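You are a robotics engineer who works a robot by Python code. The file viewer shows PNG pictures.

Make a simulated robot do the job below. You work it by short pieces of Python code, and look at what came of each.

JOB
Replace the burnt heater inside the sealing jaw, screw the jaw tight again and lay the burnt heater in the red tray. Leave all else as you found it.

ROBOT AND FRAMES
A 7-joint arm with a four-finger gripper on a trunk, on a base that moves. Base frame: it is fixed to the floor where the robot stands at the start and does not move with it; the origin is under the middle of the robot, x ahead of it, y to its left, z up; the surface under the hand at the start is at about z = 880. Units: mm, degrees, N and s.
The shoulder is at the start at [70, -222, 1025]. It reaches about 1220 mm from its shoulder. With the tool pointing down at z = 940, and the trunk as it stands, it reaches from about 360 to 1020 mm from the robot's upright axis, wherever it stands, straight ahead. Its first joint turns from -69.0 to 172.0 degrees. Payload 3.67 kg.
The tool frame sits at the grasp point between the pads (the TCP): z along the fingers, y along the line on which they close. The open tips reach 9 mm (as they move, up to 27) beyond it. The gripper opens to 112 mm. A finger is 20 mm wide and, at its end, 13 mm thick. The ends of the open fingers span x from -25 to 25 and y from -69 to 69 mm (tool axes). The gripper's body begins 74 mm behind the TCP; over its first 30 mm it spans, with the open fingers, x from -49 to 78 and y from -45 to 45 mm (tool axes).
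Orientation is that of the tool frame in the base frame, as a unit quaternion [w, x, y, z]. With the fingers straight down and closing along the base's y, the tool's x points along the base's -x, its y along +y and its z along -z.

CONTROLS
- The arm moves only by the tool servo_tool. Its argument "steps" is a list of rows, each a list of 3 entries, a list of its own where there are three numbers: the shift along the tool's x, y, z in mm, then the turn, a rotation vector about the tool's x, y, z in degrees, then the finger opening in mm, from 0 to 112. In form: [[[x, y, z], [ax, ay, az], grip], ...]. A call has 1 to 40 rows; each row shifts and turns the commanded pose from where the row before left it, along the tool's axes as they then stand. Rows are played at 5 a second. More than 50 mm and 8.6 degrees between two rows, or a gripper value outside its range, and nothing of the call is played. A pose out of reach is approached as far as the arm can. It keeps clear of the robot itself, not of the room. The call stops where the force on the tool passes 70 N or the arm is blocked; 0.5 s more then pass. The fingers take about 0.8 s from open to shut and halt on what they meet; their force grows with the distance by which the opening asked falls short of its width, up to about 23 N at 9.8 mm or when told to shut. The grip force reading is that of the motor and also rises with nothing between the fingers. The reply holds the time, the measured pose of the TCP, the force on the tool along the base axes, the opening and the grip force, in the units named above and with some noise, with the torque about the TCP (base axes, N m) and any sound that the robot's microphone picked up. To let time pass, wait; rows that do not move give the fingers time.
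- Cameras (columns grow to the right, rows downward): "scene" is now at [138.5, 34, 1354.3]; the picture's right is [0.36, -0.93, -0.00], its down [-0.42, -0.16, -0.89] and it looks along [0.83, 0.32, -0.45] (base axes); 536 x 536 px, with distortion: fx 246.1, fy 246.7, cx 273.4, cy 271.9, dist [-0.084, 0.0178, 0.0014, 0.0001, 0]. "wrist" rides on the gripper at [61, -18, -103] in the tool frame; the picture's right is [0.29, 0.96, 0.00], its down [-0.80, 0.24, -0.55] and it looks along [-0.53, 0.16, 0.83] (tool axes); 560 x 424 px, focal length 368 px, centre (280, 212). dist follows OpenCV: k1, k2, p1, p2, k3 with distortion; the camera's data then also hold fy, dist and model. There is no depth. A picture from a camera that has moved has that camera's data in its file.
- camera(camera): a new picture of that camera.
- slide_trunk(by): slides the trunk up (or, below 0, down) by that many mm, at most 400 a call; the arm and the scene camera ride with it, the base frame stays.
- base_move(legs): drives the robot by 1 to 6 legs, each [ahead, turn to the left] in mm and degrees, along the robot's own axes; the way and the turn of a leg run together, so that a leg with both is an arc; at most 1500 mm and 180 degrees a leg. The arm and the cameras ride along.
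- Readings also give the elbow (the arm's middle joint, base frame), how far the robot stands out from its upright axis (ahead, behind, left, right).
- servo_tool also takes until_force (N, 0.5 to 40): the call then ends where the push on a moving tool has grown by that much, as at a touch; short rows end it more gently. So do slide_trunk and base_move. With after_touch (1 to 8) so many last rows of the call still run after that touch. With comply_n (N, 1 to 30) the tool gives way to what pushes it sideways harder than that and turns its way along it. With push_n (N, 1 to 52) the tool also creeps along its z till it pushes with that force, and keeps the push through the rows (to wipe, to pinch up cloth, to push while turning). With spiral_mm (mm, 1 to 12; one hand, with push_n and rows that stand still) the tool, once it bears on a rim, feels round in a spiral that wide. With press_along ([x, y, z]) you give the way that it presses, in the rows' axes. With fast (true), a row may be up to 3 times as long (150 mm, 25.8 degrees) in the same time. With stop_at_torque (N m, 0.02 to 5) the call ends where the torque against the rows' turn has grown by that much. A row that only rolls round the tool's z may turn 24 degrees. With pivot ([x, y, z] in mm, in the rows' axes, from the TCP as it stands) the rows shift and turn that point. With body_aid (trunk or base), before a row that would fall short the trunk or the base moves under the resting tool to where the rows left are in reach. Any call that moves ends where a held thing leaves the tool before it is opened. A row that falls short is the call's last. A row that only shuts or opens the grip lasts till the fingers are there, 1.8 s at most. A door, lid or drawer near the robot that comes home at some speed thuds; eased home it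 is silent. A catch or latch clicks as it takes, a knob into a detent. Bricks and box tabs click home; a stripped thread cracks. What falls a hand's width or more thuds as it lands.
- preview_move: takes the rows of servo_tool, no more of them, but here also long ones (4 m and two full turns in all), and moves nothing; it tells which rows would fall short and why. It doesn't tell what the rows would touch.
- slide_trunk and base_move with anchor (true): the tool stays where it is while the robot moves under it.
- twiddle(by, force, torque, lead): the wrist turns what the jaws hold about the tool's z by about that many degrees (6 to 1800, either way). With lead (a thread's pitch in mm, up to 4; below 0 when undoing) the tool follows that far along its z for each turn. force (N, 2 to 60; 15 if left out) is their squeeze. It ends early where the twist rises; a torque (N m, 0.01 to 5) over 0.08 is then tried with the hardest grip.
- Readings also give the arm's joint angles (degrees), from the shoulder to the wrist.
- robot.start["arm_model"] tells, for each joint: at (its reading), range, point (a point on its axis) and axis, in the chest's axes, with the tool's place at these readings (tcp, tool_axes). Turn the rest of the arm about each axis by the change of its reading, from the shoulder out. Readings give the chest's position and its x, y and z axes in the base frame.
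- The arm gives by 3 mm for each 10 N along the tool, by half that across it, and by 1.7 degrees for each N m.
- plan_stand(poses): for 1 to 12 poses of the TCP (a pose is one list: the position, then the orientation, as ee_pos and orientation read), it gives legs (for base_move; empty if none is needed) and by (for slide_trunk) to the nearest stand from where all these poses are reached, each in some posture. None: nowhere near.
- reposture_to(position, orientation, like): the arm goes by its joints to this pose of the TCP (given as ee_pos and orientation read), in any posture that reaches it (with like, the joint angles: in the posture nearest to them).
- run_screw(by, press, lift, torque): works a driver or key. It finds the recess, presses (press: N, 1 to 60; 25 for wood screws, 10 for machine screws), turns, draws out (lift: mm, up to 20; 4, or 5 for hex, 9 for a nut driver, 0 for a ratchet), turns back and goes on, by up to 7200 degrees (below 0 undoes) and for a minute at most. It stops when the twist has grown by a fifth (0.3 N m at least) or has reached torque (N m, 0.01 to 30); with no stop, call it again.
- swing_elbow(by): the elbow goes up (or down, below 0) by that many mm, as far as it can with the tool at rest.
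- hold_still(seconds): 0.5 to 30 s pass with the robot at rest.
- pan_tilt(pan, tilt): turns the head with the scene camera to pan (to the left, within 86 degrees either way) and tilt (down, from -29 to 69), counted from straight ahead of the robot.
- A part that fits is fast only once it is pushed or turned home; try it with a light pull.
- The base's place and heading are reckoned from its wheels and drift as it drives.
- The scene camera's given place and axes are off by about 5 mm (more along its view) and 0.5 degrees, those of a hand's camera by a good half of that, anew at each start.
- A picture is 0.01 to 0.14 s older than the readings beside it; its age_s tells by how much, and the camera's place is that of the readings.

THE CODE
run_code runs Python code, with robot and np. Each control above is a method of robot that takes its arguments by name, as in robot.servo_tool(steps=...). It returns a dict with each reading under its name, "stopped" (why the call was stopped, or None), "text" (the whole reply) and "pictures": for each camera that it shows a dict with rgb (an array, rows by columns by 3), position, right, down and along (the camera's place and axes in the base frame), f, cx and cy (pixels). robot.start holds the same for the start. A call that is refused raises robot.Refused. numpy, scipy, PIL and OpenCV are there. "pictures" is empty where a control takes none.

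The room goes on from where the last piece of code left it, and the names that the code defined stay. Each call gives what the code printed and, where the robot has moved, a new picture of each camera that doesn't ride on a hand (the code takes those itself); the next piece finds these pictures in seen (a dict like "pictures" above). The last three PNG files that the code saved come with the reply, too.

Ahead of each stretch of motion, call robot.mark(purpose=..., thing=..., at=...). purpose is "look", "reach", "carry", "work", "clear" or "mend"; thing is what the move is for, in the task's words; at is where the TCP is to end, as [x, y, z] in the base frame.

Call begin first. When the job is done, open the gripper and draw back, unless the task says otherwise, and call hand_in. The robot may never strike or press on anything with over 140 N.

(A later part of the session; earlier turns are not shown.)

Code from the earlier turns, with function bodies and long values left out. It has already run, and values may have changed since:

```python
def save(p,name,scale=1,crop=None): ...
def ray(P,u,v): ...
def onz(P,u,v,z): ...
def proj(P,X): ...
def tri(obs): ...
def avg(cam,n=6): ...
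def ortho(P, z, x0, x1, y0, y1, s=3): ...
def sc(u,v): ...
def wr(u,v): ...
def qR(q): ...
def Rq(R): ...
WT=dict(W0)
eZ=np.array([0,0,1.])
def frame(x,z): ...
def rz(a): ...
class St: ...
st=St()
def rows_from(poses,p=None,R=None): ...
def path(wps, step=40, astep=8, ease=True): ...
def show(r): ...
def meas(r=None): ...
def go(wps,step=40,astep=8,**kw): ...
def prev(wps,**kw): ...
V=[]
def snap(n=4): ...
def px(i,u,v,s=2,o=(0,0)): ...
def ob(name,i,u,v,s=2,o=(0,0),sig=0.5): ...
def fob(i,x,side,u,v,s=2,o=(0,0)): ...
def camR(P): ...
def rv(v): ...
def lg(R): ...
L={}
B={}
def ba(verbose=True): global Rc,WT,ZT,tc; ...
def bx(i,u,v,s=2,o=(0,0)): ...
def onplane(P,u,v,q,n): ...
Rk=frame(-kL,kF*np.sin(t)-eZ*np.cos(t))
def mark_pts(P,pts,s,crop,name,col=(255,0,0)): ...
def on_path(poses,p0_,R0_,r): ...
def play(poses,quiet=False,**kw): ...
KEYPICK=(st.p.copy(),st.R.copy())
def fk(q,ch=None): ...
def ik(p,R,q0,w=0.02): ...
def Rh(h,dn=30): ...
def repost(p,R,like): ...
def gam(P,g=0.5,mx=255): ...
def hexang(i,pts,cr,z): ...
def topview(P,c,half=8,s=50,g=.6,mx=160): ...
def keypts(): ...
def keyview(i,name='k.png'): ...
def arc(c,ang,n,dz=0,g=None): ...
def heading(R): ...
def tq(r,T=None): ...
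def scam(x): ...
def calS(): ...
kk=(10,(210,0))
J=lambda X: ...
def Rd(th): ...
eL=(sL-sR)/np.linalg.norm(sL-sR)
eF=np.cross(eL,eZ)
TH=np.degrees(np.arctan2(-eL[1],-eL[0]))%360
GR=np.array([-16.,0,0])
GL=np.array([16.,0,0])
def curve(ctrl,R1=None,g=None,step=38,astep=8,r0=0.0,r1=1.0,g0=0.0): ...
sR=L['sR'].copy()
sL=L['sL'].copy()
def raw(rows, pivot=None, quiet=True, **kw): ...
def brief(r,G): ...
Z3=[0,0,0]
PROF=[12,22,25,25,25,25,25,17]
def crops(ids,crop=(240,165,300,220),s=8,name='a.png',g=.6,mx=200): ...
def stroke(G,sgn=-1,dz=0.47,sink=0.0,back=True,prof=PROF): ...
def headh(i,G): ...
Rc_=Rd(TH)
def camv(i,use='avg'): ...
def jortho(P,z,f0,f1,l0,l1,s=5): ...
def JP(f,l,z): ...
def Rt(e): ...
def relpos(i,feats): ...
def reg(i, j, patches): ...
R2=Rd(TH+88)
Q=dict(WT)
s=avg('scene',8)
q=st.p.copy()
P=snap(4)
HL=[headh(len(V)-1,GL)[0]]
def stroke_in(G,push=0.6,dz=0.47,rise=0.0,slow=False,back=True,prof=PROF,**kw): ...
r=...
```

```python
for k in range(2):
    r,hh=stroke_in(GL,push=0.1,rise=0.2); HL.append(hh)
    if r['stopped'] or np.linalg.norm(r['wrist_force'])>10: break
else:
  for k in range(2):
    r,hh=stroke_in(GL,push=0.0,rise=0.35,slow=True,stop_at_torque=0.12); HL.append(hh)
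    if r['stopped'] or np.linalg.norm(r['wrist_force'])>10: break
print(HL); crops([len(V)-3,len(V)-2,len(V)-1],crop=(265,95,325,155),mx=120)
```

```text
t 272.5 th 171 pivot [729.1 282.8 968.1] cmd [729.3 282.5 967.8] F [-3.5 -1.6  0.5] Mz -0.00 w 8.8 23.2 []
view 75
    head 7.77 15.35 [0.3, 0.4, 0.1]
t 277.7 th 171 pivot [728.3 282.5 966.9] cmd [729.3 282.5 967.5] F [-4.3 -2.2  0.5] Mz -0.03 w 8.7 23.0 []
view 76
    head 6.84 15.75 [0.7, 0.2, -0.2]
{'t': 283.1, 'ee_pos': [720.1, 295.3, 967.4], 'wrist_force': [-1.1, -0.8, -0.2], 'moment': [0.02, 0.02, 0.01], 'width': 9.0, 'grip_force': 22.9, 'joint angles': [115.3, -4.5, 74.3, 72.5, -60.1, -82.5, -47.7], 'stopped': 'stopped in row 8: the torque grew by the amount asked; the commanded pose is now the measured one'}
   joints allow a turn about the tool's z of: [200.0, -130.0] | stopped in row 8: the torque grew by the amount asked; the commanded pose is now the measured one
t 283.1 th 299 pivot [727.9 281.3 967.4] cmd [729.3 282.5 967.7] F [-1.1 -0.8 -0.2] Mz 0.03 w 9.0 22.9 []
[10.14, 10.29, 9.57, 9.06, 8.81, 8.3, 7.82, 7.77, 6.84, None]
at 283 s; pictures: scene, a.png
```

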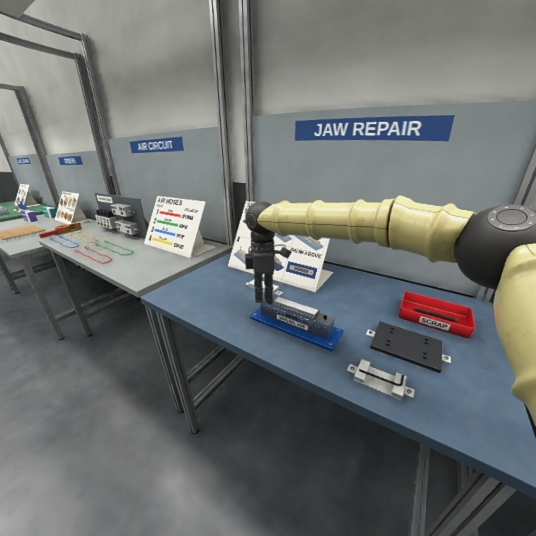

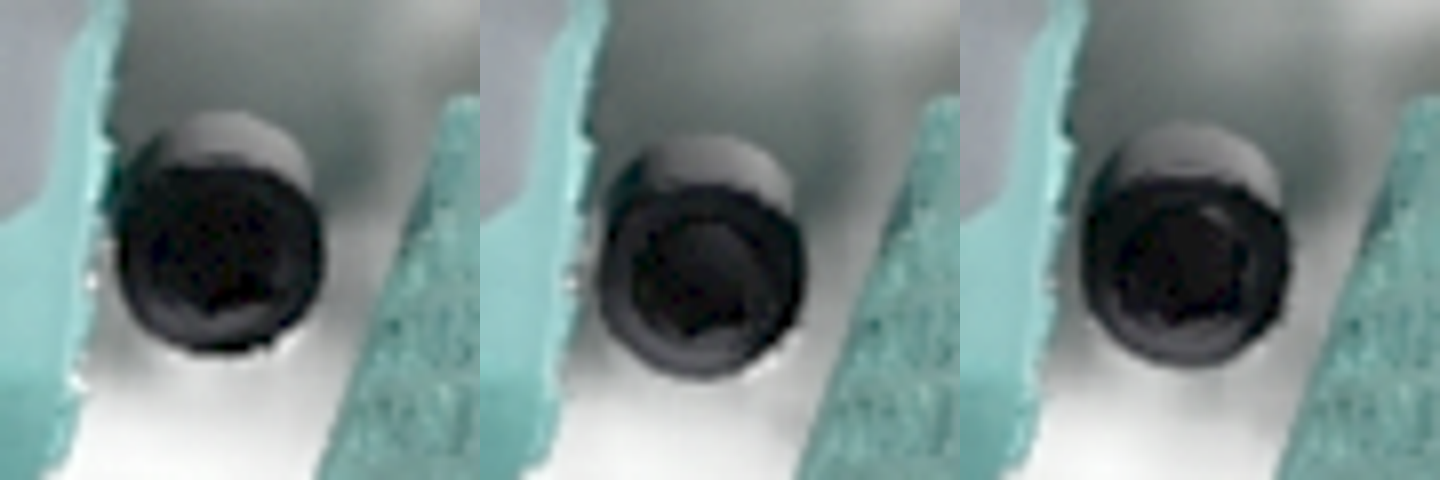

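```python
def resync():
    P=snap(1); c=camv(len(V)-1); V.pop(); st.p=c['p'].copy(); st.R=c['R'].copy()
def thof(R): return np.degrees(np.arctan2(R[1,0],R[0,0]))%360
resync(); print(st.p+st.R@GL,thof(st.R))
def spin_to(c,G,th1,n,hold=2,**kw):
    th0=thof(st.R); c0=st.p+st.R@G; ps=[]
    for k in range(1,n+1):
        R=Rd(th0+(th1-th0)*k/n); ps.append((c0+(c-c0)*min(1,k/2)-R@G,R,st.g))
    r=play(ps+[ps[-1]]*hold,quiet=True,**kw); brief(r,G)
    if r['stopped'] and 'measured one' in r['stopped']: resync()
    return r
cLp=np.array([728.9,282.2,967.6])
r=spin_to(cLp,GL,thof(st.R)-16,3,hold=3)
```

```text
view 77
[728.74670377 281.37674226 967.8662158 ] 299.02425571023434
t 284.5 th 283 pivot [728.5 282.7 968.4] cmd [728.9 282.2 967.6] F [-3.2 -1.4  1. ] Mz 0.09 w 9.8 22.7 []
at 285 s; pictures: scene
```

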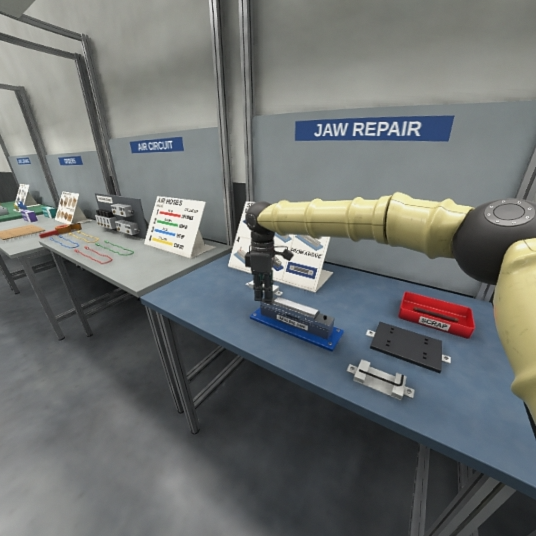

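```python
P=snap(12); i0=len(V)-1
r=spin_to(cLp,GL,thof(st.R)-22,4,hold=3)
P=snap(12); i1=len(V)-1
crops([76,i0,i1],crop=(270,100,320,150),s=9,mx=110)
```

```text
view 77
t 286.0 th 261 pivot [729.1 283.  967.2] cmd [728.9 282.2 967.6] F [-0.2 -0.5  0.9] Mz -0.02 w 9.4 22.7 []
view 78
at 286 s; pictures: scene, a.png
```

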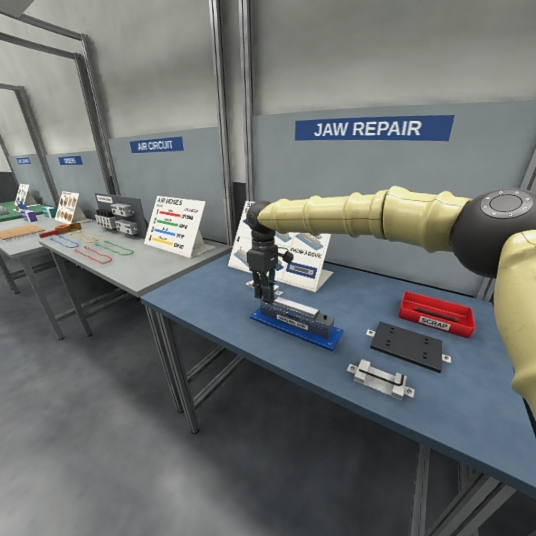

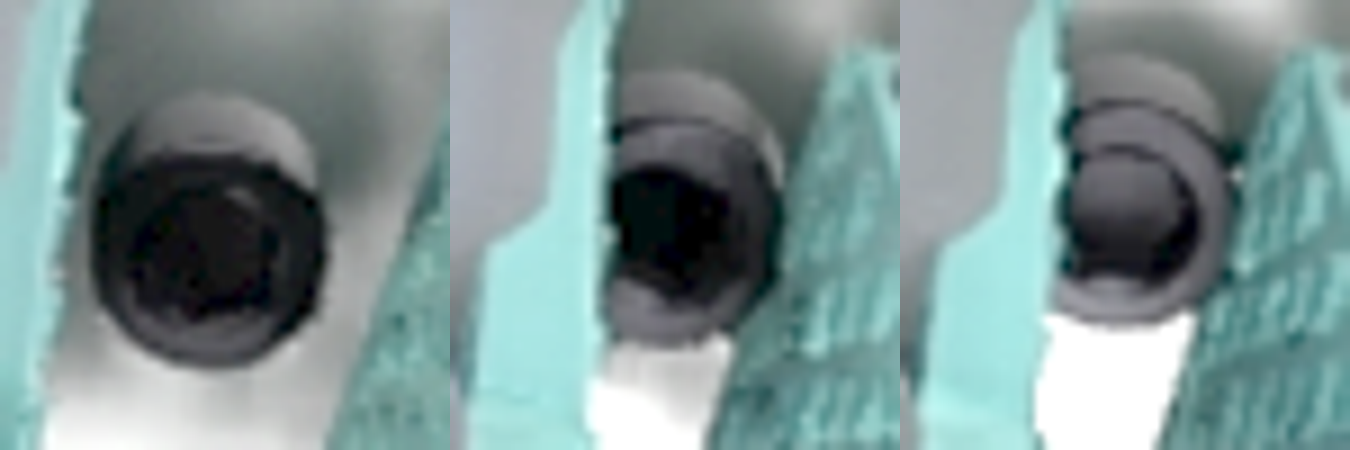

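```python
robot.mark(purpose='clear',thing='left screw',at=list(st.p+eZ*18))
q=st.p.copy()
r=play([(q,st.R,15),(q+eZ*3,st.R,15),(q+eZ*10,st.R,15),(q+eZ*19,st.R,15)],quiet=True)
P=snap(12); iLs=len(V)-1
q=sR-R2@GR; q[2]=970.8
robot.mark(purpose='reach',thing='right screw',at=list(q))
r=play(curve([st.p+eZ*30,q+eZ*45,q+eZ*15],R2,24,step=30,g0=.15))
P=snap(8); save(P,'w.png',2); print(headh(len(V)-1,GR))
Q=dict(WT); Q['rgb']=gam(P,.7,230)['rgb']
_=mark_pts(Q,[st.R.T@(sR+eZ*4-st.p)],6,(200,70,390,250),'a.png')
```

```text
view 79
{'t': 290.9, 'ee_pos': [711.6, 102.2, 984.5], 'wrist_force': [-0.4, 0.5, 0.4], 'moment': [0.02, 0.01, -0.01], 'width': 23.4, 'grip_force': 0.0, 'joint angles': [114.0, 17.7, 79.5, 93.1, -67.3, -86.1, -94.7], 'stopped': None}
   joints allow a turn about the tool's z of: [310.0, -80.0]
   err [ 0.2  0.4 -1.3] [ 0.11 -0.01 -0.11]
view 80
(8.77, -16.5)
at 291 s; pictures: scene, w.png, a.png
```

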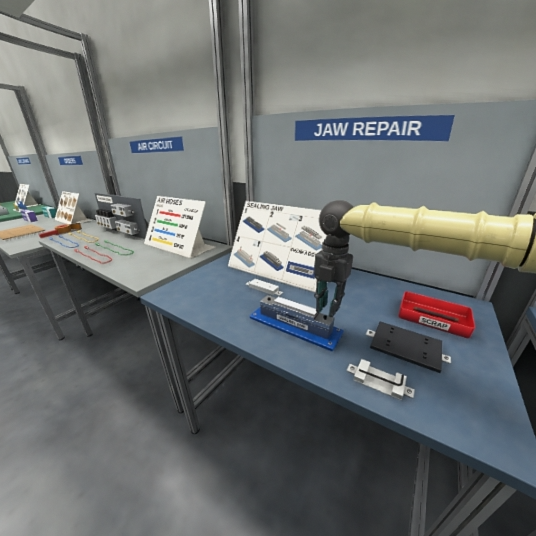

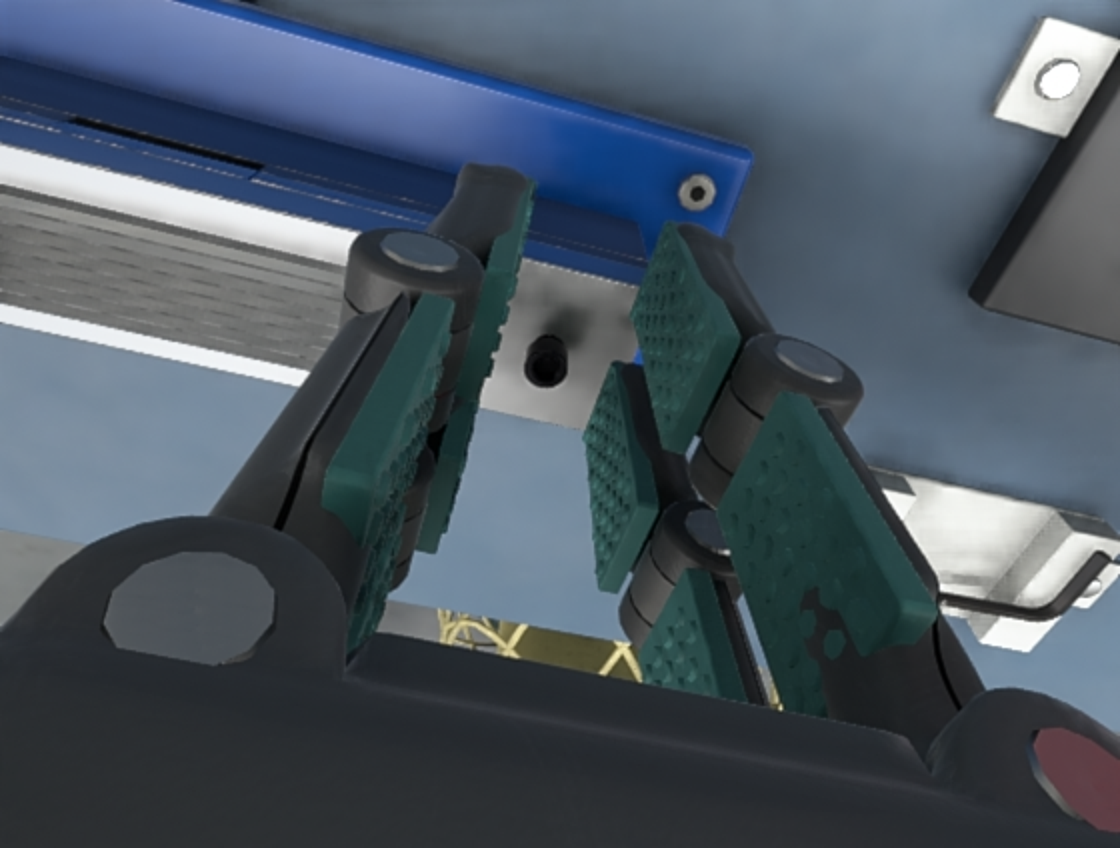

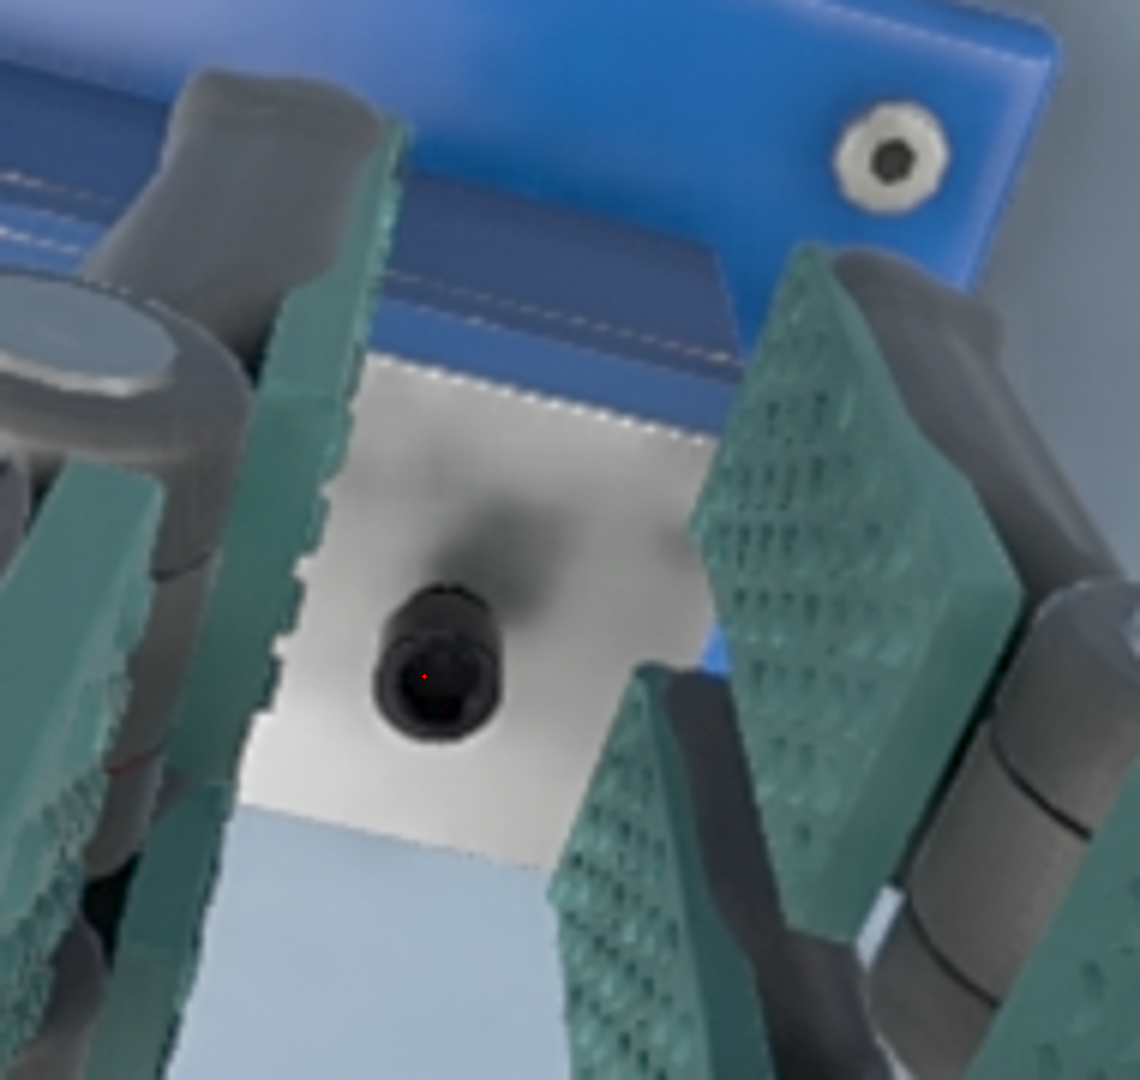

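```python
q=st.p-eL*0.4; q[2]=970.8
r=play(curve([q],R2,15,step=6)); P=snap(4); HR=[headh(len(V)-1,GR)[0]]; print(HR)
robot.mark(purpose='work',thing='right screw: run it in with the fingers',at=list(q))
for k in range(4):
    r,hh=stroke_in(GR,slow=k<1,push=0.8 if k<2 else 0.4,rise=0.1); HR.append(hh)
    if r['stopped'] or np.linalg.norm(r['wrist_force'])>10: break
print(HR); crops([len(V)-3,len(V)-2,len(V)-1],crop=(240,160,300,220),mx=140)
```

```text
{'t': 292.2, 'ee_pos': [711.4, 103.2, 970.6], 'wrist_force': [0.4, -0.3, -0.1], 'moment': [-0.03, 0.0, 0.01], 'width': 14.7, 'grip_force': 0.1, 'joint angles': [113.5, 17.7, 78.6, 93.7, -67.9, -84.9, -94.4], 'stopped': None}
   joints allow a turn about the tool's z of: [310.0, -80.0]
   err [ 0.1  1.8 -0.2] [ 0.11 -0.01 -0.11]
view 81
[9.27]
t 297.4 th 171 pivot [694.4 105.5 970.7] cmd [695.7 104.9 969.5] F [-4.  -0.3  3.2] Mz -0.02 w 8.8 22.8 []
view 82
    head 8.99 -17.1 [-0.2, 0.3, 0.0]
t 302.9 th 171 pivot [695.3 105.5 970.6] cmd [695.7 104.9 969.2] F [-5.  -1.7  2.3] Mz -0.02 w 8.8 22.5 []
view 83
    head 8.33 -17.7 [0.0, -0.5, -0.2]
t 308.5 th 171 pivot [694.3 105.4 968.4] cmd [695.7 104.9 969.2] F [-3.7 -2.1  0.5] Mz 0.03 w 8.7 23.0 []
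view 84
    head 7.87 -16.95 [1.0, 0.2, 0.0]
t 313.7 th 171 pivot [694.  104.3 968.5] cmd [695.7 104.9 968.8] F [-5.1 -0.6  0.7] Mz 0.01 w 8.6 22.8 []
view 85
    head 7.22 -17.4 [0.2, -0.3, 0.2]
[9.27, 8.99, 8.33, 7.87, 7.22]
at 317 s; pictures: scene, a.png
```

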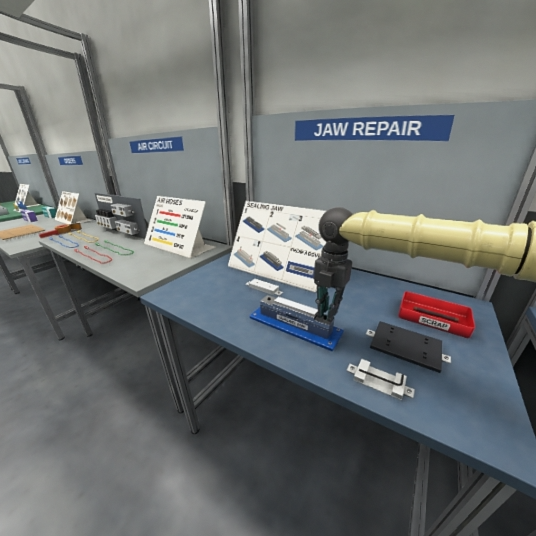

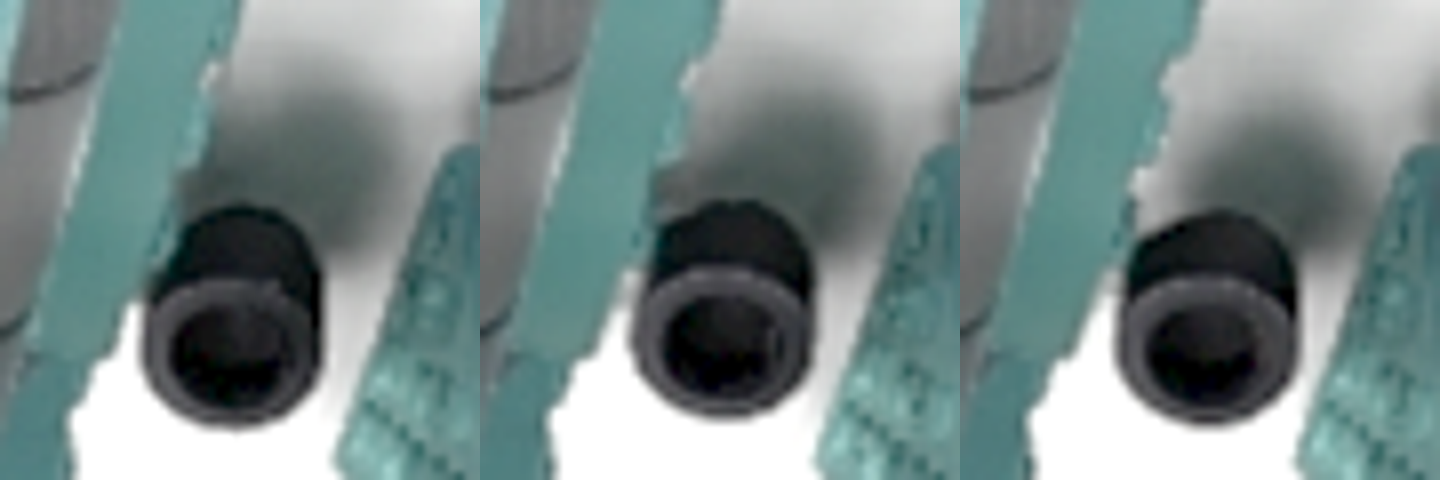

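```python
def stroke_in(G,push=0.6,dz=0.47,rise=0.0,slow=False,back=True,prof=PROF,trim=Z3,**kw):
    pf=[8]*22 if slow else prof; tot=sum(pf)
    rows=[(st.R.T@np.array(trim,float),Z3,0)]+([(Z3,Z3,0)] if any(trim) else [])+[([0,0,dz*a/tot+(push if k==0 else 0)],[0,0,a],0) for k,a in enumerate(pf)]
    r=raw(rows,pivot=G,**({} if slow else {'fast':True}),**kw); brief(r,G)
    if r['stopped'] and 'measured one' in r['stopped']: resync()
    if r['stopped'] or not back: return r,None
    tot=sum(prof)
    r2=raw([([0,0,-push],Z3,15)]+[([0,0,-rise*a/tot],[0,0,-a],15) for a in prof],pivot=G,fast=True)
    if r2['stopped']: return r2,None
    P=snap(4); hh=headh(len(V)-1,G); print('    head',hh[0],hh[1],r2['wrist_force']); return r,hh[0]
for k in range(3):
    r,hh=stroke_in(GR,push=0.1,rise=0.1,trim=[-0.7,-0.1,0] if k==0 else Z3); HR.append(hh)
    if r['stopped'] or np.linalg.norm(r['wrist_force'])>10: break
else:
    r,hh=stroke_in(GR,push=0.0,rise=0.35,slow=True,back=False,stop_at_torque=0.12)
P=snap(8)
print(HR); crops([len(V)-3,len(V)-2,len(V)-1],crop=(240,160,300,220),mx=140)
```

```text
t 319.8 th 171 pivot [695.  106.  967.8] cmd [695.  104.8 968.7] F [-2.4 -1.1  1.4] Mz 0.03 w 8.7 23.0 []
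view 86
    head 6.82 -16.6 [-0.3, -1.1, -0.5]
t 324.9 th 171 pivot [696.3 105.9 966.9] cmd [695.  104.8 968.4] F [0.5 0.1 0.1] Mz -0.02 w 9.0 23.3 []
view 87
    head 6.56 -15.9 [0.7, -0.3, 0.3]
t 330.0 th 171 pivot [695.4 104.8 966.1] cmd [695.  104.8 968. ] F [-0.8 -1.5 -0.6] Mz 0.01 w 8.9 23.0 []
view 88
    head 5.73 -16.75 [-0.7, 0.7, 0.7]
t 338.0 th 171 pivot [695.1 106.7 966.3] cmd [695.  104.8 967.7] F [ 0.7 -1.6  0.5] Mz 0.02 w 8.7 23.2 []
view 89
[9.27, 8.99, 8.33, 7.87, 7.22, 6.82, 6.56, 5.73]
at 338 s; pictures: scene, a.png
```

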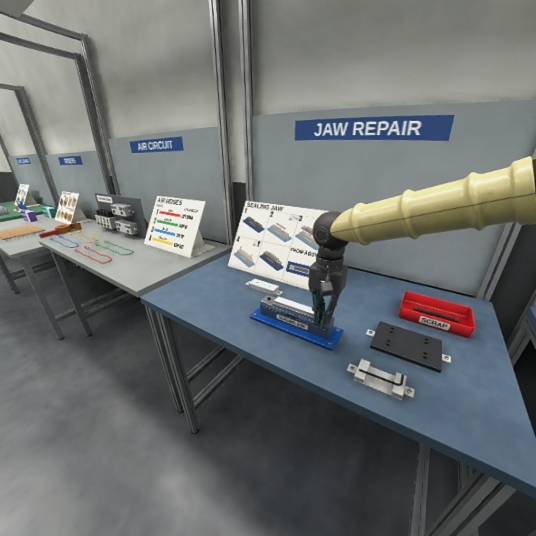

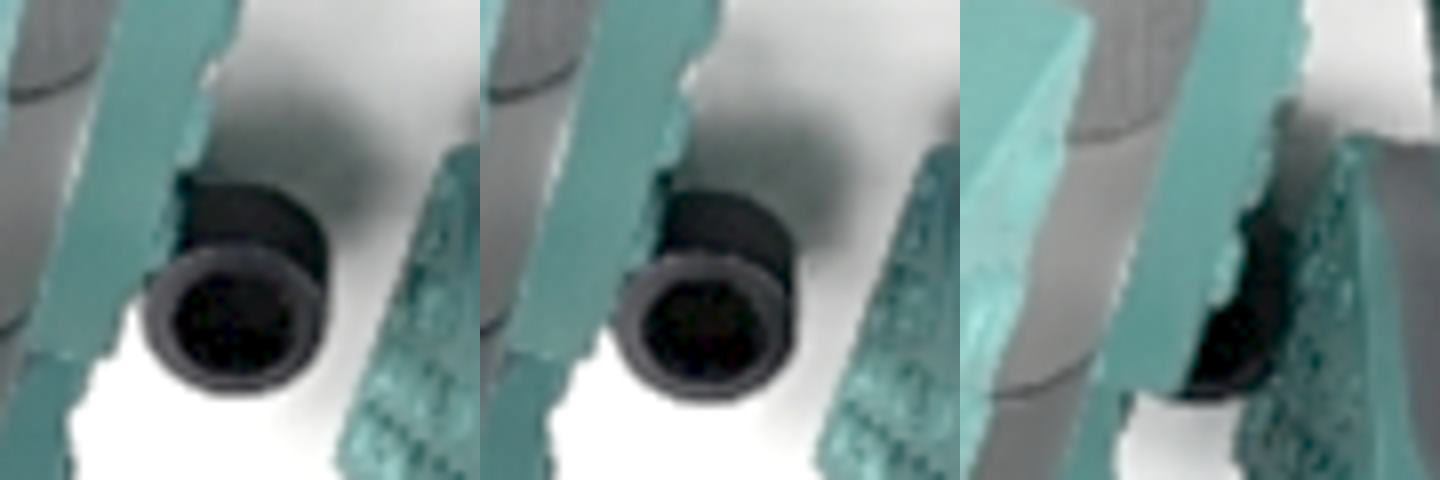

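```python
r2=raw([([0,0,-1.0],Z3,15),(Z3,Z3,15)]+[(Z3,[0,0,-a],15) for a in PROF],pivot=GR,fast=True)
P=snap(4); print(headh(len(V)-1,GR))
r,hh=stroke_in(GR,push=0.0,dz=0.3,slow=True,back=False,stop_at_torque=0.11)
```

```text
view 90
(5.58, -17.05)
{'t': 342.6, 'ee_pos': [707.5, 95.2, 968.3], 'wrist_force': [1.2, 0.7, 1.4], 'moment': [0.02, 0.04, -0.02], 'width': 8.8, 'grip_force': 22.5, 'joint angles': [113.9, 18.6, 78.1, 94.9, -67.7, -84.2, -69.5], 'stopped': 'stopped in row 5: the torque grew by the amount asked; the commanded pose is now the measured one'}
   joints allow a turn about the tool's z of: [280.0, -100.0] | stopped in row 5: the torque grew by the amount asked; the commanded pose is now the measured one
t 342.6 th 323 pivot [694.8 104.9 968.3] cmd [695.  104.8 968.7] F [1.2 0.7 1.4] Mz 0.00 w 8.8 22.5 []
view 91
at 343 s; pictures: scene
```

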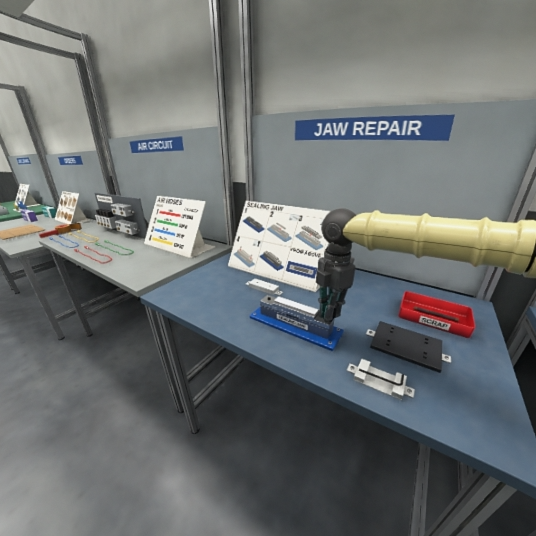

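```python
cRp=st.p+st.R@GR; print(cRp)
r=spin_to(cRp,GR,thof(st.R)-18,3,hold=0)
r=spin_to(cRp,GR,thof(st.R)-32,4,hold=0,stop_at_torque=0.1)
```

```text
[695.60150136 104.83154193 968.23472836]
t 343.5 th 305 pivot [695.3 105.7 966.9] cmd [695.6 104.8 968.2] F [1.6 1.8 0.9] Mz 0.11 w 9.7 22.4 []
t 344.8 th 272 pivot [695.3 105.5 967.9] cmd [695.6 104.8 968.2] F [-0.5  0.8  0.8] Mz -0.04 w 9.7 22.6 []
at 345 s; pictures: scene
```

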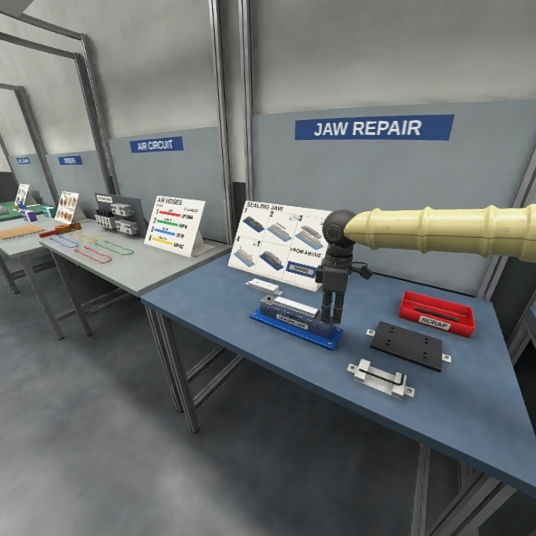

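```python
robot.mark(purpose='clear',thing='right screw',at=list(st.p+eZ*18))
q=st.p.copy()
r=play([(q,st.R,15),(q+eZ*3,st.R,15),(q+eZ*10,st.R,15),(q+eZ*19,st.R,15)],quiet=True)
P=snap(12); iRs=len(V)-1
pre=KEYPICK[0]-Rk[:,2]*16
robot.mark(purpose='reach',thing='hex key',at=list(KEYPICK[0]))
ps=curve([st.p+eZ*25-eF*15,pre-Rk[:,2]*90,pre],Rk,10,step=26,g0=.3)
pr_=robot.preview_move(steps=rows_from(ps)); print(pr_['text'])
if 'every row' in pr_['text']:
    r=play(ps); print(r['elbow'])
    P=snap(6); iK=len(V)-1; save(P,'w.png',2); crops([3,iK],crop=(215,0,400,170),s=3,g=1,mx=255)
```

```text
view 91
every row is in reach
{'t': 348.9, 'ee_pos': [563.3, -44.5, 926.1], 'wrist_force': [-0.1, 0.7, 0.3], 'moment': [0.0, 0.02, 0.04], 'width': 10.2, 'grip_force': 0.0, 'joint angles': [132.3, 31.2, 61.5, 136.5, -97.4, -71.6, 22.0], 'stopped': None}
   joints allow a turn about the tool's z of: [150.0, -190.0]
   err [-0.9  1.6 -0.7] [0.12 0.06 0.26]
[425.0, -460.8, 1318.1]
view 92
at 349 s; pictures: scene, w.png, a.png
```

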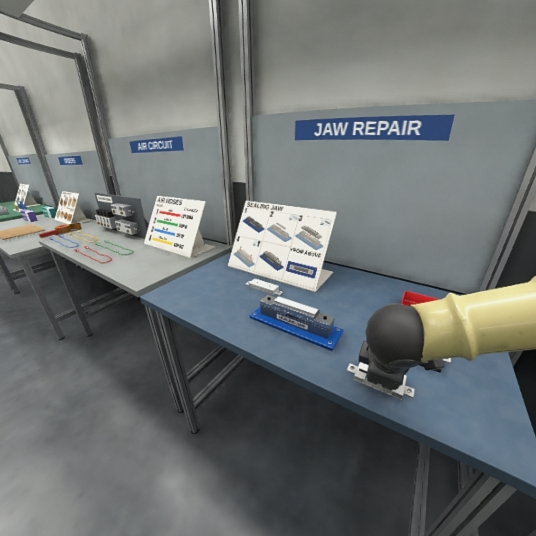

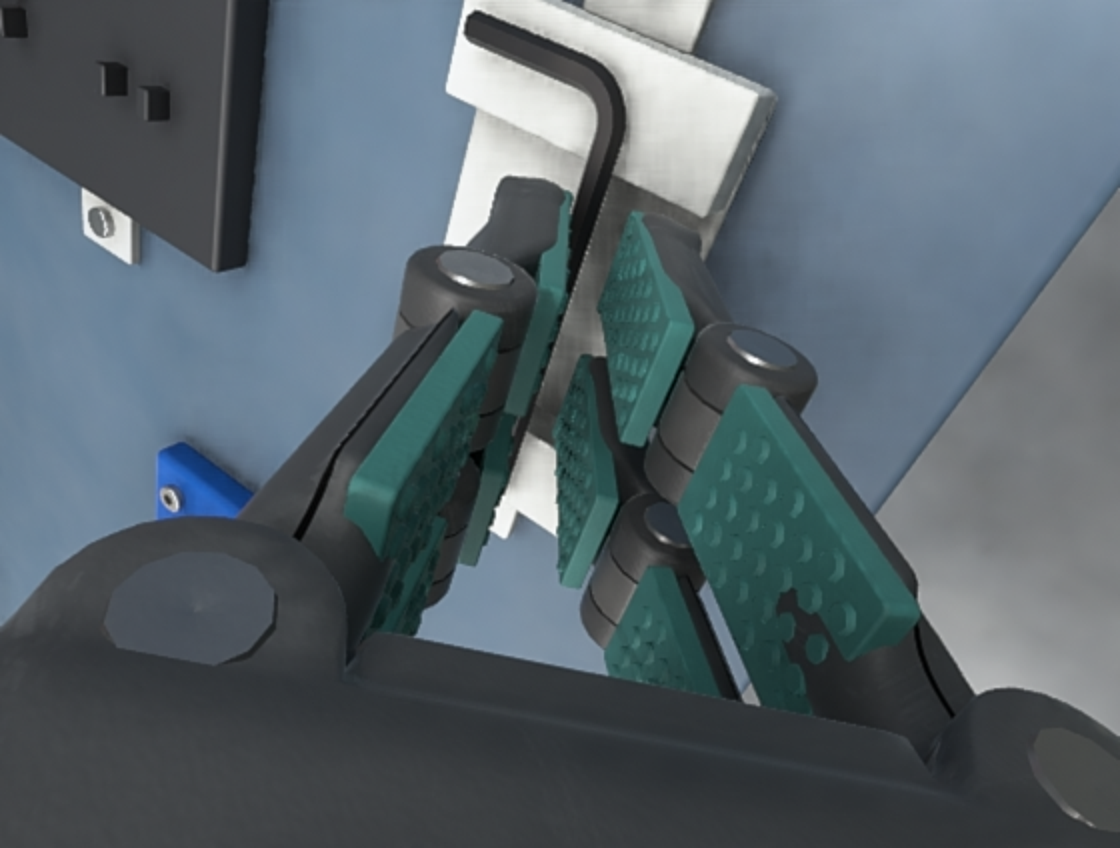

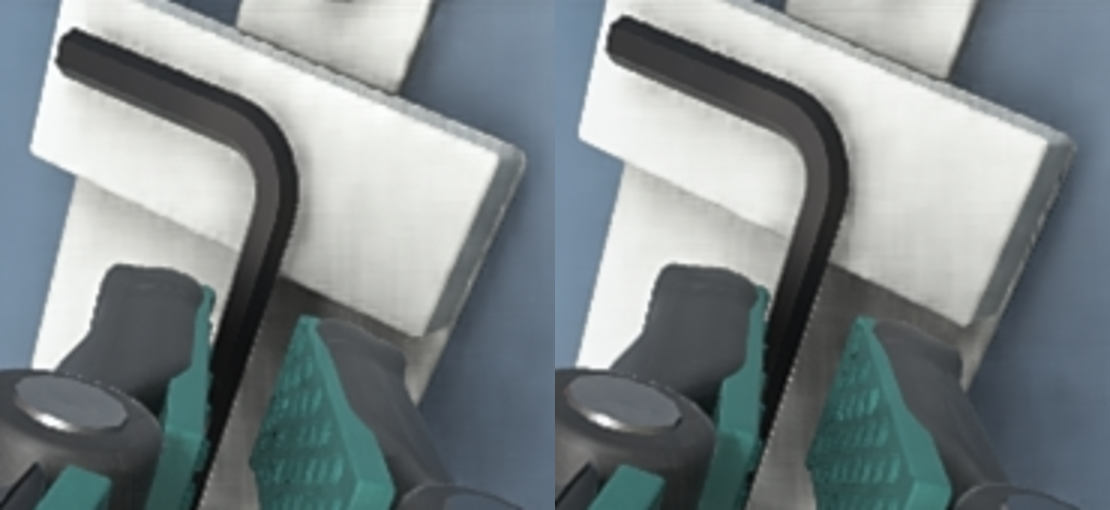

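```python
KP=[([(445,80),(480,5),(780,90),(720,215),(600,170)],895)]
d=reg(3,iK,KP); print(Rk.T@d)
dt=Rk.T@d
q=st.p-Rk@np.array([dt[0],dt[1],0])
r=go([(q+Rk[:,2]*4,Rk,10,2.5),(q+Rk[:,2]*14.6,Rk,10,3)],until_force=4)
q=st.p+Rk[:,2]*1.2
r=play([(st.p,Rk,7),(q,Rk,7),(q,Rk,0),(q,Rk,0),(q,Rk,0)])
KEYPICK2=(st.p.copy(),st.R.copy())
P=snap(8); iK2=len(V)-1; crops([4,iK2],crop=(215,0,335,130),s=5,g=1,mx=255)
Pv=camv(iRs); u,v=proj(Pv,sR)[0]; print(u,v); Pl=camv(iLs); print(proj(Pl,sL))
save(np.hstack([topview(Pv,sR,s=36,mx=110),topview(Pl,sL,s=36,mx=110)]),'b.png')
```

```text
corr [-0.39  0.35  0.17 -0.    0.01 -0.03] cost 5.0 now - ref: F -1.53 L 0.99 z 0.45 rot [-0.14  0.18  0.25]
[-1.02145437  1.08135354 -1.14186839]
{'t': 351.0, 'ee_pos': [573.0, -47.6, 913.9], 'wrist_force': [-0.2, 0.1, 0.7], 'moment': [0.01, 0.01, 0.0], 'width': 10.2, 'grip_force': 0.2, 'joint angles': [130.8, 31.2, 60.7, 136.0, -99.3, -71.3, 22.1], 'stopped': "stopped in row 6: the force on the tool changed by as much as was asked; the commanded pose now lies on the row's line, as far along as the tool got"}
   joints allow a turn about the tool's z of: [150.0, -190.0] | stopped in row 6: the force on the tool changed by as much as was asked; the commanded pose now lies on the row's line, as far along as the tool got
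   err [ 0.8  0.9 -0.8] [0.12 0.06 0.26]
{'t': 352.4, 'ee_pos': [572.6, -47.7, 913.4], 'wrist_force': [-0.7, -0.3, 0.8], 'moment': [0.03, -0.03, -0.01], 'width': 5.2, 'grip_force': 21.3, 'joint angles': [130.7, 31.3, 60.5, 135.9, -99.5, -71.2, 22.0], 'stopped': None}
   mean force: [-0.6, -0.19, 1.57] | joints allow a turn about the tool's z of: [150.0, -190.0]
   err [-0.2  0.9 -0.3] [0.12 0.06 0.26]
view 93
271.14645798732516 178.48223587261376
[[293.37560677 107.46272575]]
at 352 s; pictures: scene, a.png, b.png
```

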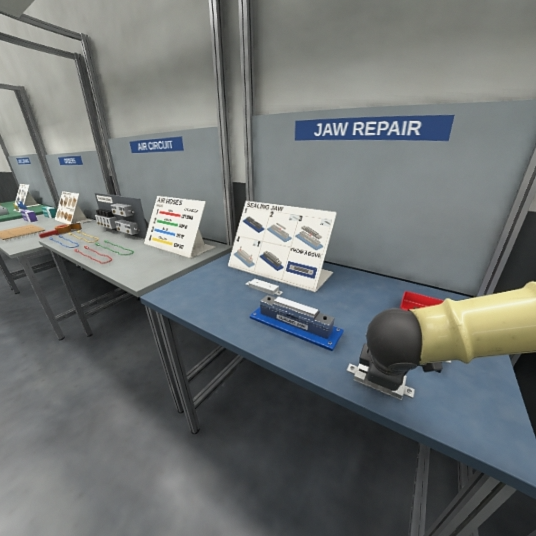

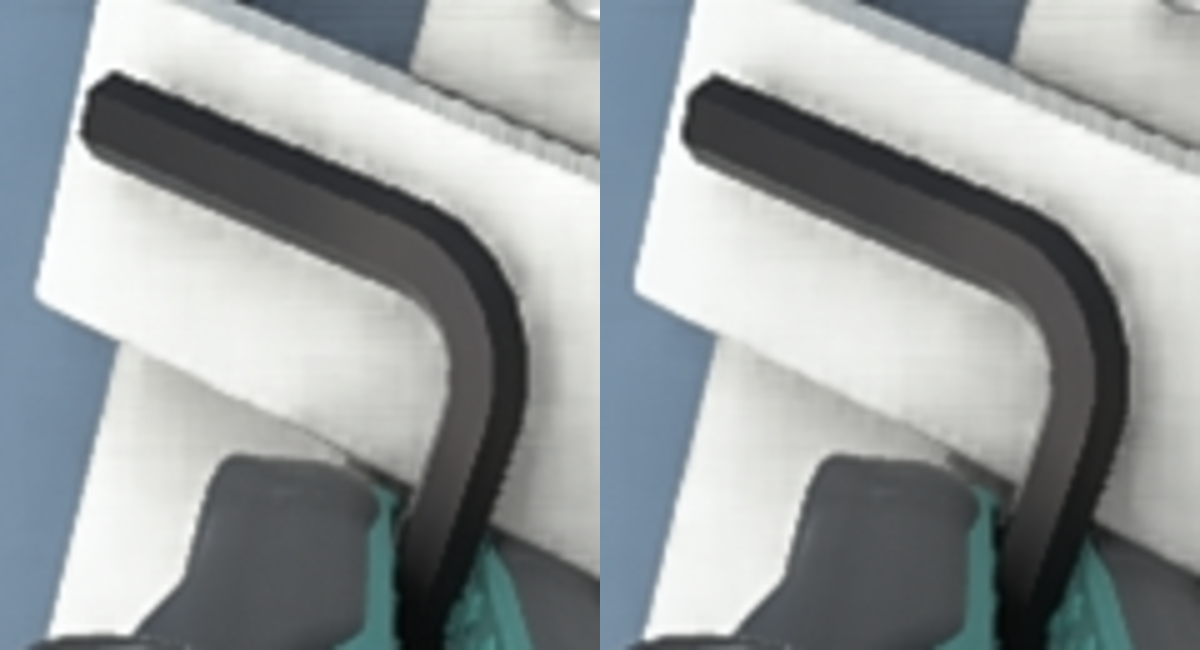

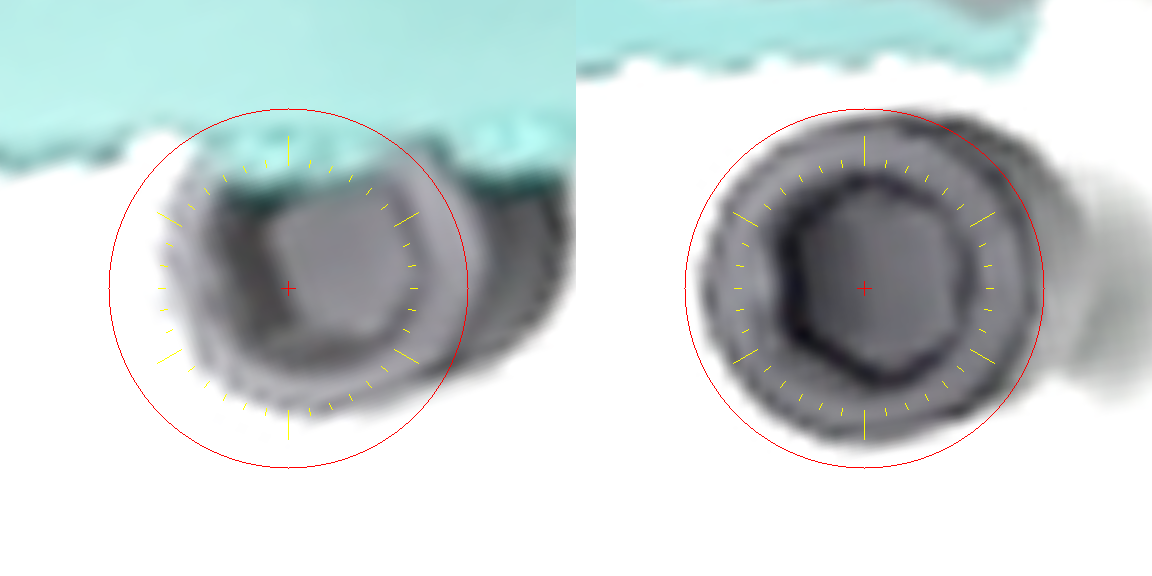

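```python
d=reg(4,iK2,[([(440,105),(465,70),(470,2),(600,2),(810,120),(740,255),(650,210),(655,110),(500,25),(480,90),(585,130),(575,185)],895)]); print(Rk.T@d)
X4=onz(*bx(4,264,227,*kk),L['five'][2]-2.6); TIP=B[4]['R'].T@(X4-B[4]['p']); print(TIP)
TIP=TIP+np.array([0,0,-np.clip((Rk.T@d)[2],-1,1)*0.7]); print(TIP)
h=46
q1,e1=ik(st.p+eZ*105+[10,0,0],Rk,st.last['joint angles'])
p2=sR+eZ*35-Rh(h)@TIP+Rh(h)[:,0]*16-rz(h)[:,0]*6
q2,e2=ik(p2,Rh(h),[153,8,28,123,-15,22,75]); print(q1,e1,q2,e2,p2)
for t in np.linspace(0,1,11):
    p,R,pts=fk(q1+(q2-q1)*t); print(p.round(),J(p+R@TIP).round(),(p+R@[78,-18,-103]).round(),pts[3].round())
```

```text
corr [-0.81 -0.51  0.31 -0.02 -0.01 -0.21] cost 15.9 now - ref: F 0.14 L 0.19 z -0.19 rot [0.07 0.15 0.09]
[-0.19026878 -0.03446238  0.23529506]
[ 41.14276567 -28.38014162  34.52930781]
[ 41.14276567 -28.38014162  34.36460126]
[137.  34.  66. 131. -87. -75.  12.] 0.0 [154.  12.  29. 125. -26.  18.  84.] 0.0 [ 698.86045478   72.32486345 1021.97986409]
[ 581.  -51. 1013.] [ -41. -216.  997.] [ 533. -122. 1112.] [ 387. -485. 1343.]
[568. -25. 990.] [ -66. -194.  963.] [ 522. -106. 1082.] [ 385. -469. 1358.]
[557.   0. 973.] [ -92. -171.  937.] [ 509.  -88. 1056.] [ 382. -452. 1373.]
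[550.  24. 961.] [-114. -147.  918.] [ 496.  -68. 1036.] [ 378. -435. 1387.]
[549.  46. 955.] [-131. -121.  906.] [ 485.  -46. 1023.] [ 373. -418. 1400.]
[555.  65. 954.] [-140.  -94.  901.] [ 480.  -23. 1015.] [ 367. -401. 1414.]
[570.  80. 958.] [-139.  -66.  904.] [4.820e+02 1.000e+00 1.013e+03] [ 360. -383. 1426.]
[592.  90. 967.] [-126.  -40.  913.] [ 492.   23. 1016.] [ 352. -366. 1438.]
[621.  93. 980.] [-102.  -18.  929.] [ 511.   41. 1025.] [ 343. -348. 1450.]
[656.  88. 999.] [-66.  -2. 951.] [ 537.   52. 1039.] [ 333. -331. 1461.]
[ 693.   73. 1022.] [-23.   3. 981.] [ 569.   56. 1059.] [ 323. -313. 1471.]
at 352 s; pictures: none, as the robot has not moved
```

```python
for like in([140,22,40,123,0,15,47],[125,38,60,123,-60,-15,90],[125,38,60,123,-20,-15,40]):
    q2,e2=ik(p2,Rh(h),like); print(q2,e2)
    print([(fk(q1+(q2-q1)*t)[0]+fk(q1+(q2-q1)*t)[1]@TIP)[2].round() for t in np.linspace(0,1,11)])
def key_at(s,h,dz=0): return s+eZ*dz-Rh(h)@TIP
up=st.p+eZ*105+[10,0,0]
rows=rows_from([(up,Rk,0),(p2,Rh(46),0),(key_at(sR,46),Rh(46),0),(key_at(sR,20),Rh(20),0),(key_at(sR,-10),Rh(-10),0),(key_at(sL,34,30),Rh(34),0),(key_at(sL,10),Rh(10),0),(key_at(sL,-15),Rh(-15),0)])
print(robot.preview_move(steps=rows)['text']); print(lg(Rh(46)@Rk.T),np.linalg.norm(lg(Rh(46)@Rk.T)))
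# my own estimate of the posture along a straight way (least joint motion)
def track(poses,q):
    q=np.array(q,float); out=[]
    for p,R,_ in poses:
        for it in range(6):
            a,A_,_=fk(q); e=np.concatenate([(p-a)/1000,np.radians(lg(R@A_.T))]); Jm=np.zeros((6,7))
            for k in range(7):
                dq=q.copy(); dq[k]+=.01; b,B_,_=fk(dq); Jm[:,k]=np.concatenate([(b-a)/1000,np.radians(lg(B_@A_.T))])/np.radians(.01)
            q=q+np.degrees(Jm.T@np.linalg.solve(Jm@Jm.T+1e-5*np.eye(6),e))
        out.append(q.copy())
    return out
ps=path([(up,Rk,0),(p2,Rh(46),0),(key_at(sR,46),Rh(46),0),(key_at(sR,-10),Rh(-10),0),(key_at(sL,34,30),Rh(34),0),(key_at(sL,-15),Rh(-15),0)],astep=4)
for q in track(ps,st.last['joint angles'])[::4]: print(q.round(),fk(q)[2][3].round())
```

```text
[146.  22.  39. 125.  13.  17.  37.] 0.0
[np.float64(997.0), np.float64(959.0), np.float64(933.0), np.float64(920.0), np.float64(917.0), np.float64(922.0), np.float64(933.0), np.float64(945.0), np.float64(957.0), np.float64(967.0), np.float64(973.0)]
[ 124.   37.   65.  125. -128.  -32.  162.] 0.0
[np.float64(997.0), np.float64(987.0), np.float64(976.0), np.float64(967.0), np.float64(959.0), np.float64(953.0), np.float64(951.0), np.float64(952.0), np.float64(956.0), np.float64(963.0), np.float64(971.0)]
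[131.  35.  58. 125.  47.  27.  -9.] 0.0
[np.float64(997.0), np.float64(956.0), np.float64(936.0), np.float64(938.0), np.float64(955.0), np.float64(981.0), np.float64(1007.0), np.float64(1024.0), np.float64(1028.0), np.float64(1014.0), np.float64(985.0)]
would fall short: row 5, 8 (row 5: joint 6, 7 at its end (1 is at the shoulder); short by 5.0 mm and 5.0 degrees; another posture of the arm reaches the last pose; with body_aid the robot looks for a place from which the rows are in reach)
[100.67154063  33.2331997  -93.83829161] 141.57976418881333
[133.  32.  62. 134. -95. -72.  19.] [ 414. -471. 1326.]
[137.  34.  66. 129. -85. -73.  16.] [ 388. -487. 1341.]
[134.  35.  68. 126. -82. -69.  26.] [ 396. -497. 1324.]
[132.  37.  69. 124. -80. -64.  36.] [ 402. -507. 1308.]
[130.  38.  69. 123. -79. -59.  48.] [ 406. -517. 1292.]
[128.  39.  69. 122. -80. -52.  60.] [ 410. -525. 1278.]
[127.  40.  69. 122. -83. -46.  76.] [ 413. -531. 1266.]
[126.  40.  69. 123. -90. -39.  94.] [ 417. -533. 1258.]
[ 123.   40.   69.  124. -102.  -35.  117.] [ 426. -533. 1244.]
[ 118.   40.   73.  124. -118.  -37.  142.] [ 444. -533. 1212.]
[ 110.   40.   76.  125. -132.  -43.  159.] [ 468. -529. 1164.]
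[ 110.   35.   79.  128. -138.  -63.  175.] [ 491. -493. 1169.]
[ 111.   29.   79.  128. -137.  -81.  188.] [ 515. -440. 1186.]
[ 111.   22.   79.  126. -132.  -97.  200.] [ 535. -381. 1198.]
[ 111.   20.   80.  122. -134.  -90.  194.] [ 541. -363. 1198.]
[ 110.   19.   82.  118. -135.  -74.  183.] [ 545. -358. 1190.]
[ 108.   18.   83.  111. -133.  -58.  169.] [ 552. -345. 1180.]
[ 109.   12.   82.  111. -135.  -74.  182.] [ 559. -297. 1189.]
[ 110.    6.   82.  108. -133.  -88.  192.] [ 562. -241. 1195.]
[ 109.    0.   81.  103. -128. -101.  201.] [ 562. -187. 1191.]
at 352 s; pictures: scene
```

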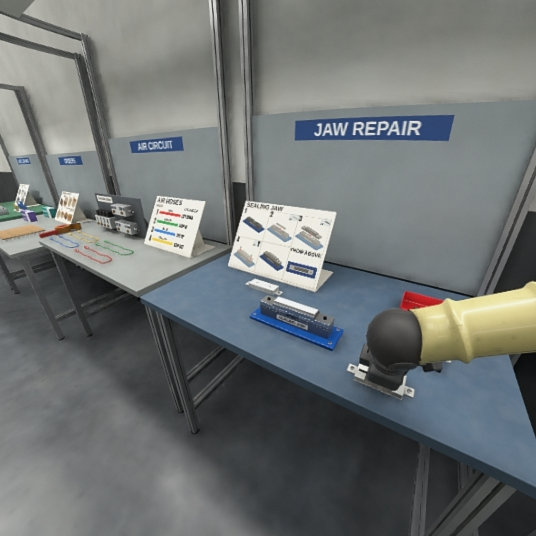

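```python
up=st.p+eZ*120+[12,0,0]
q1,e1=ik(up,Rk,st.last['joint angles']); q2,e2=ik(p2,Rh(h),[131,35,58,125,47,27,-9])
KEYEND=np.array([-51,0,19.]); low=1e9
for t in np.linspace(0,1,11):
    p,R,pts=fk(q1+(q2-q1)*t); print(J(p).round(),J(p+R@TIP).round(),J(p+R@KEYEND).round(),J(p+R@[78,-18,-103]).round()); low=min(low,(p+R@TIP)[2],(p+R@KEYEND)[2],(p+R@[78,-18,-103])[2]-15)
print(low)
if low>935:
    robot.mark(purpose='carry',thing='hex key to the right screw',at=list(key_at(sR,46)))
    r=go([(st.p+eZ*12,Rk,0,6),(up,Rk,0,32)])
    if not r['stopped']:
        r=repost(p2,Rh(h),q2)
        P=snap(16); iv=len(V)-1; save(P,'w.png',2); save(gam(P,.6,200),'a.png',6,(100,0,270,130))
```

```text
[ -82. -169. 1032.] [ -39. -209. 1016.] [ -74. -118. 1016.] [-115. -249. 1130.]
[-126. -143. 1004.] [ -89. -179.  973.] [-122.  -89.  994.] [-133. -235. 1096.]
[-167. -111.  996.] [-140. -142.  952.] [-164.  -57.  994.] [-156. -217. 1072.]
[-197.  -77. 1006.] [-184. -101.  952.] [-189.  -24. 1010.] [-180. -195. 1059.]
[-210.  -43. 1026.] [-210.  -59.  968.] [-194.    8. 1038.] [-199. -170. 1056.]
[-202.  -13. 1051.] [-214.  -19.  992.] [-176.   32. 1066.] [-209. -143. 1061.]
[-174.    9. 1072.] [-197.   14. 1016.] [-137.   46. 1087.] [-207. -117. 1070.]
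[-132.   20. 1083.] [-160.   35. 1031.] [ -86.   46. 1094.] [-194.  -95. 1078.]
[ -83.   17. 1079.] [-113.   41. 1032.] [ -30.   30. 1084.] [-171.  -79. 1081.]
[-3.500e+01 -1.000e+00  1.059e+03] [ -64.   31. 1016.] [ 2.000e+01 -1.000e+00  1.056e+03] [-143.  -71. 1076.]
[   4.  -32. 1025.] [-23.   4. 984.] [  55.  -46. 1015.] [-115.  -72. 1062.]
951.6433883351303
{'t': 354.2, 'ee_pos': [583.7, -46.9, 1033.2], 'wrist_force': [-0.3, 0.7, 1.1], 'moment': [-0.03, -0.01, -0.02], 'width': 5.2, 'grip_force': 21.9, 'joint angles': [138.4, 34.0, 66.5, 129.9, -85.7, -75.0, 10.0], 'stopped': None}
   joints allow a turn about the tool's z of: [160.0, -180.0]
   err [-1.1  1.7 -0.5] [0.12 0.06 0.26]
{'t': 360.7, 'ee_pos': [698.3, 71.9, 1022.3], 'wrist_force': [-0.3, -0.1, 0.2], 'moment': [-0.01, 0.02, 0.03], 'width': 5.2, 'grip_force': 21.6, 'joint angles': [132.1, 34.1, 56.1, 124.6, 46.0, 26.0, -7.2], 'stopped': None}
   err [-0.6 -0.4  0.3] [ 0.24 -0.04  0.25]
view 94
at 361 s; pictures: scene, w.png, a.png
```

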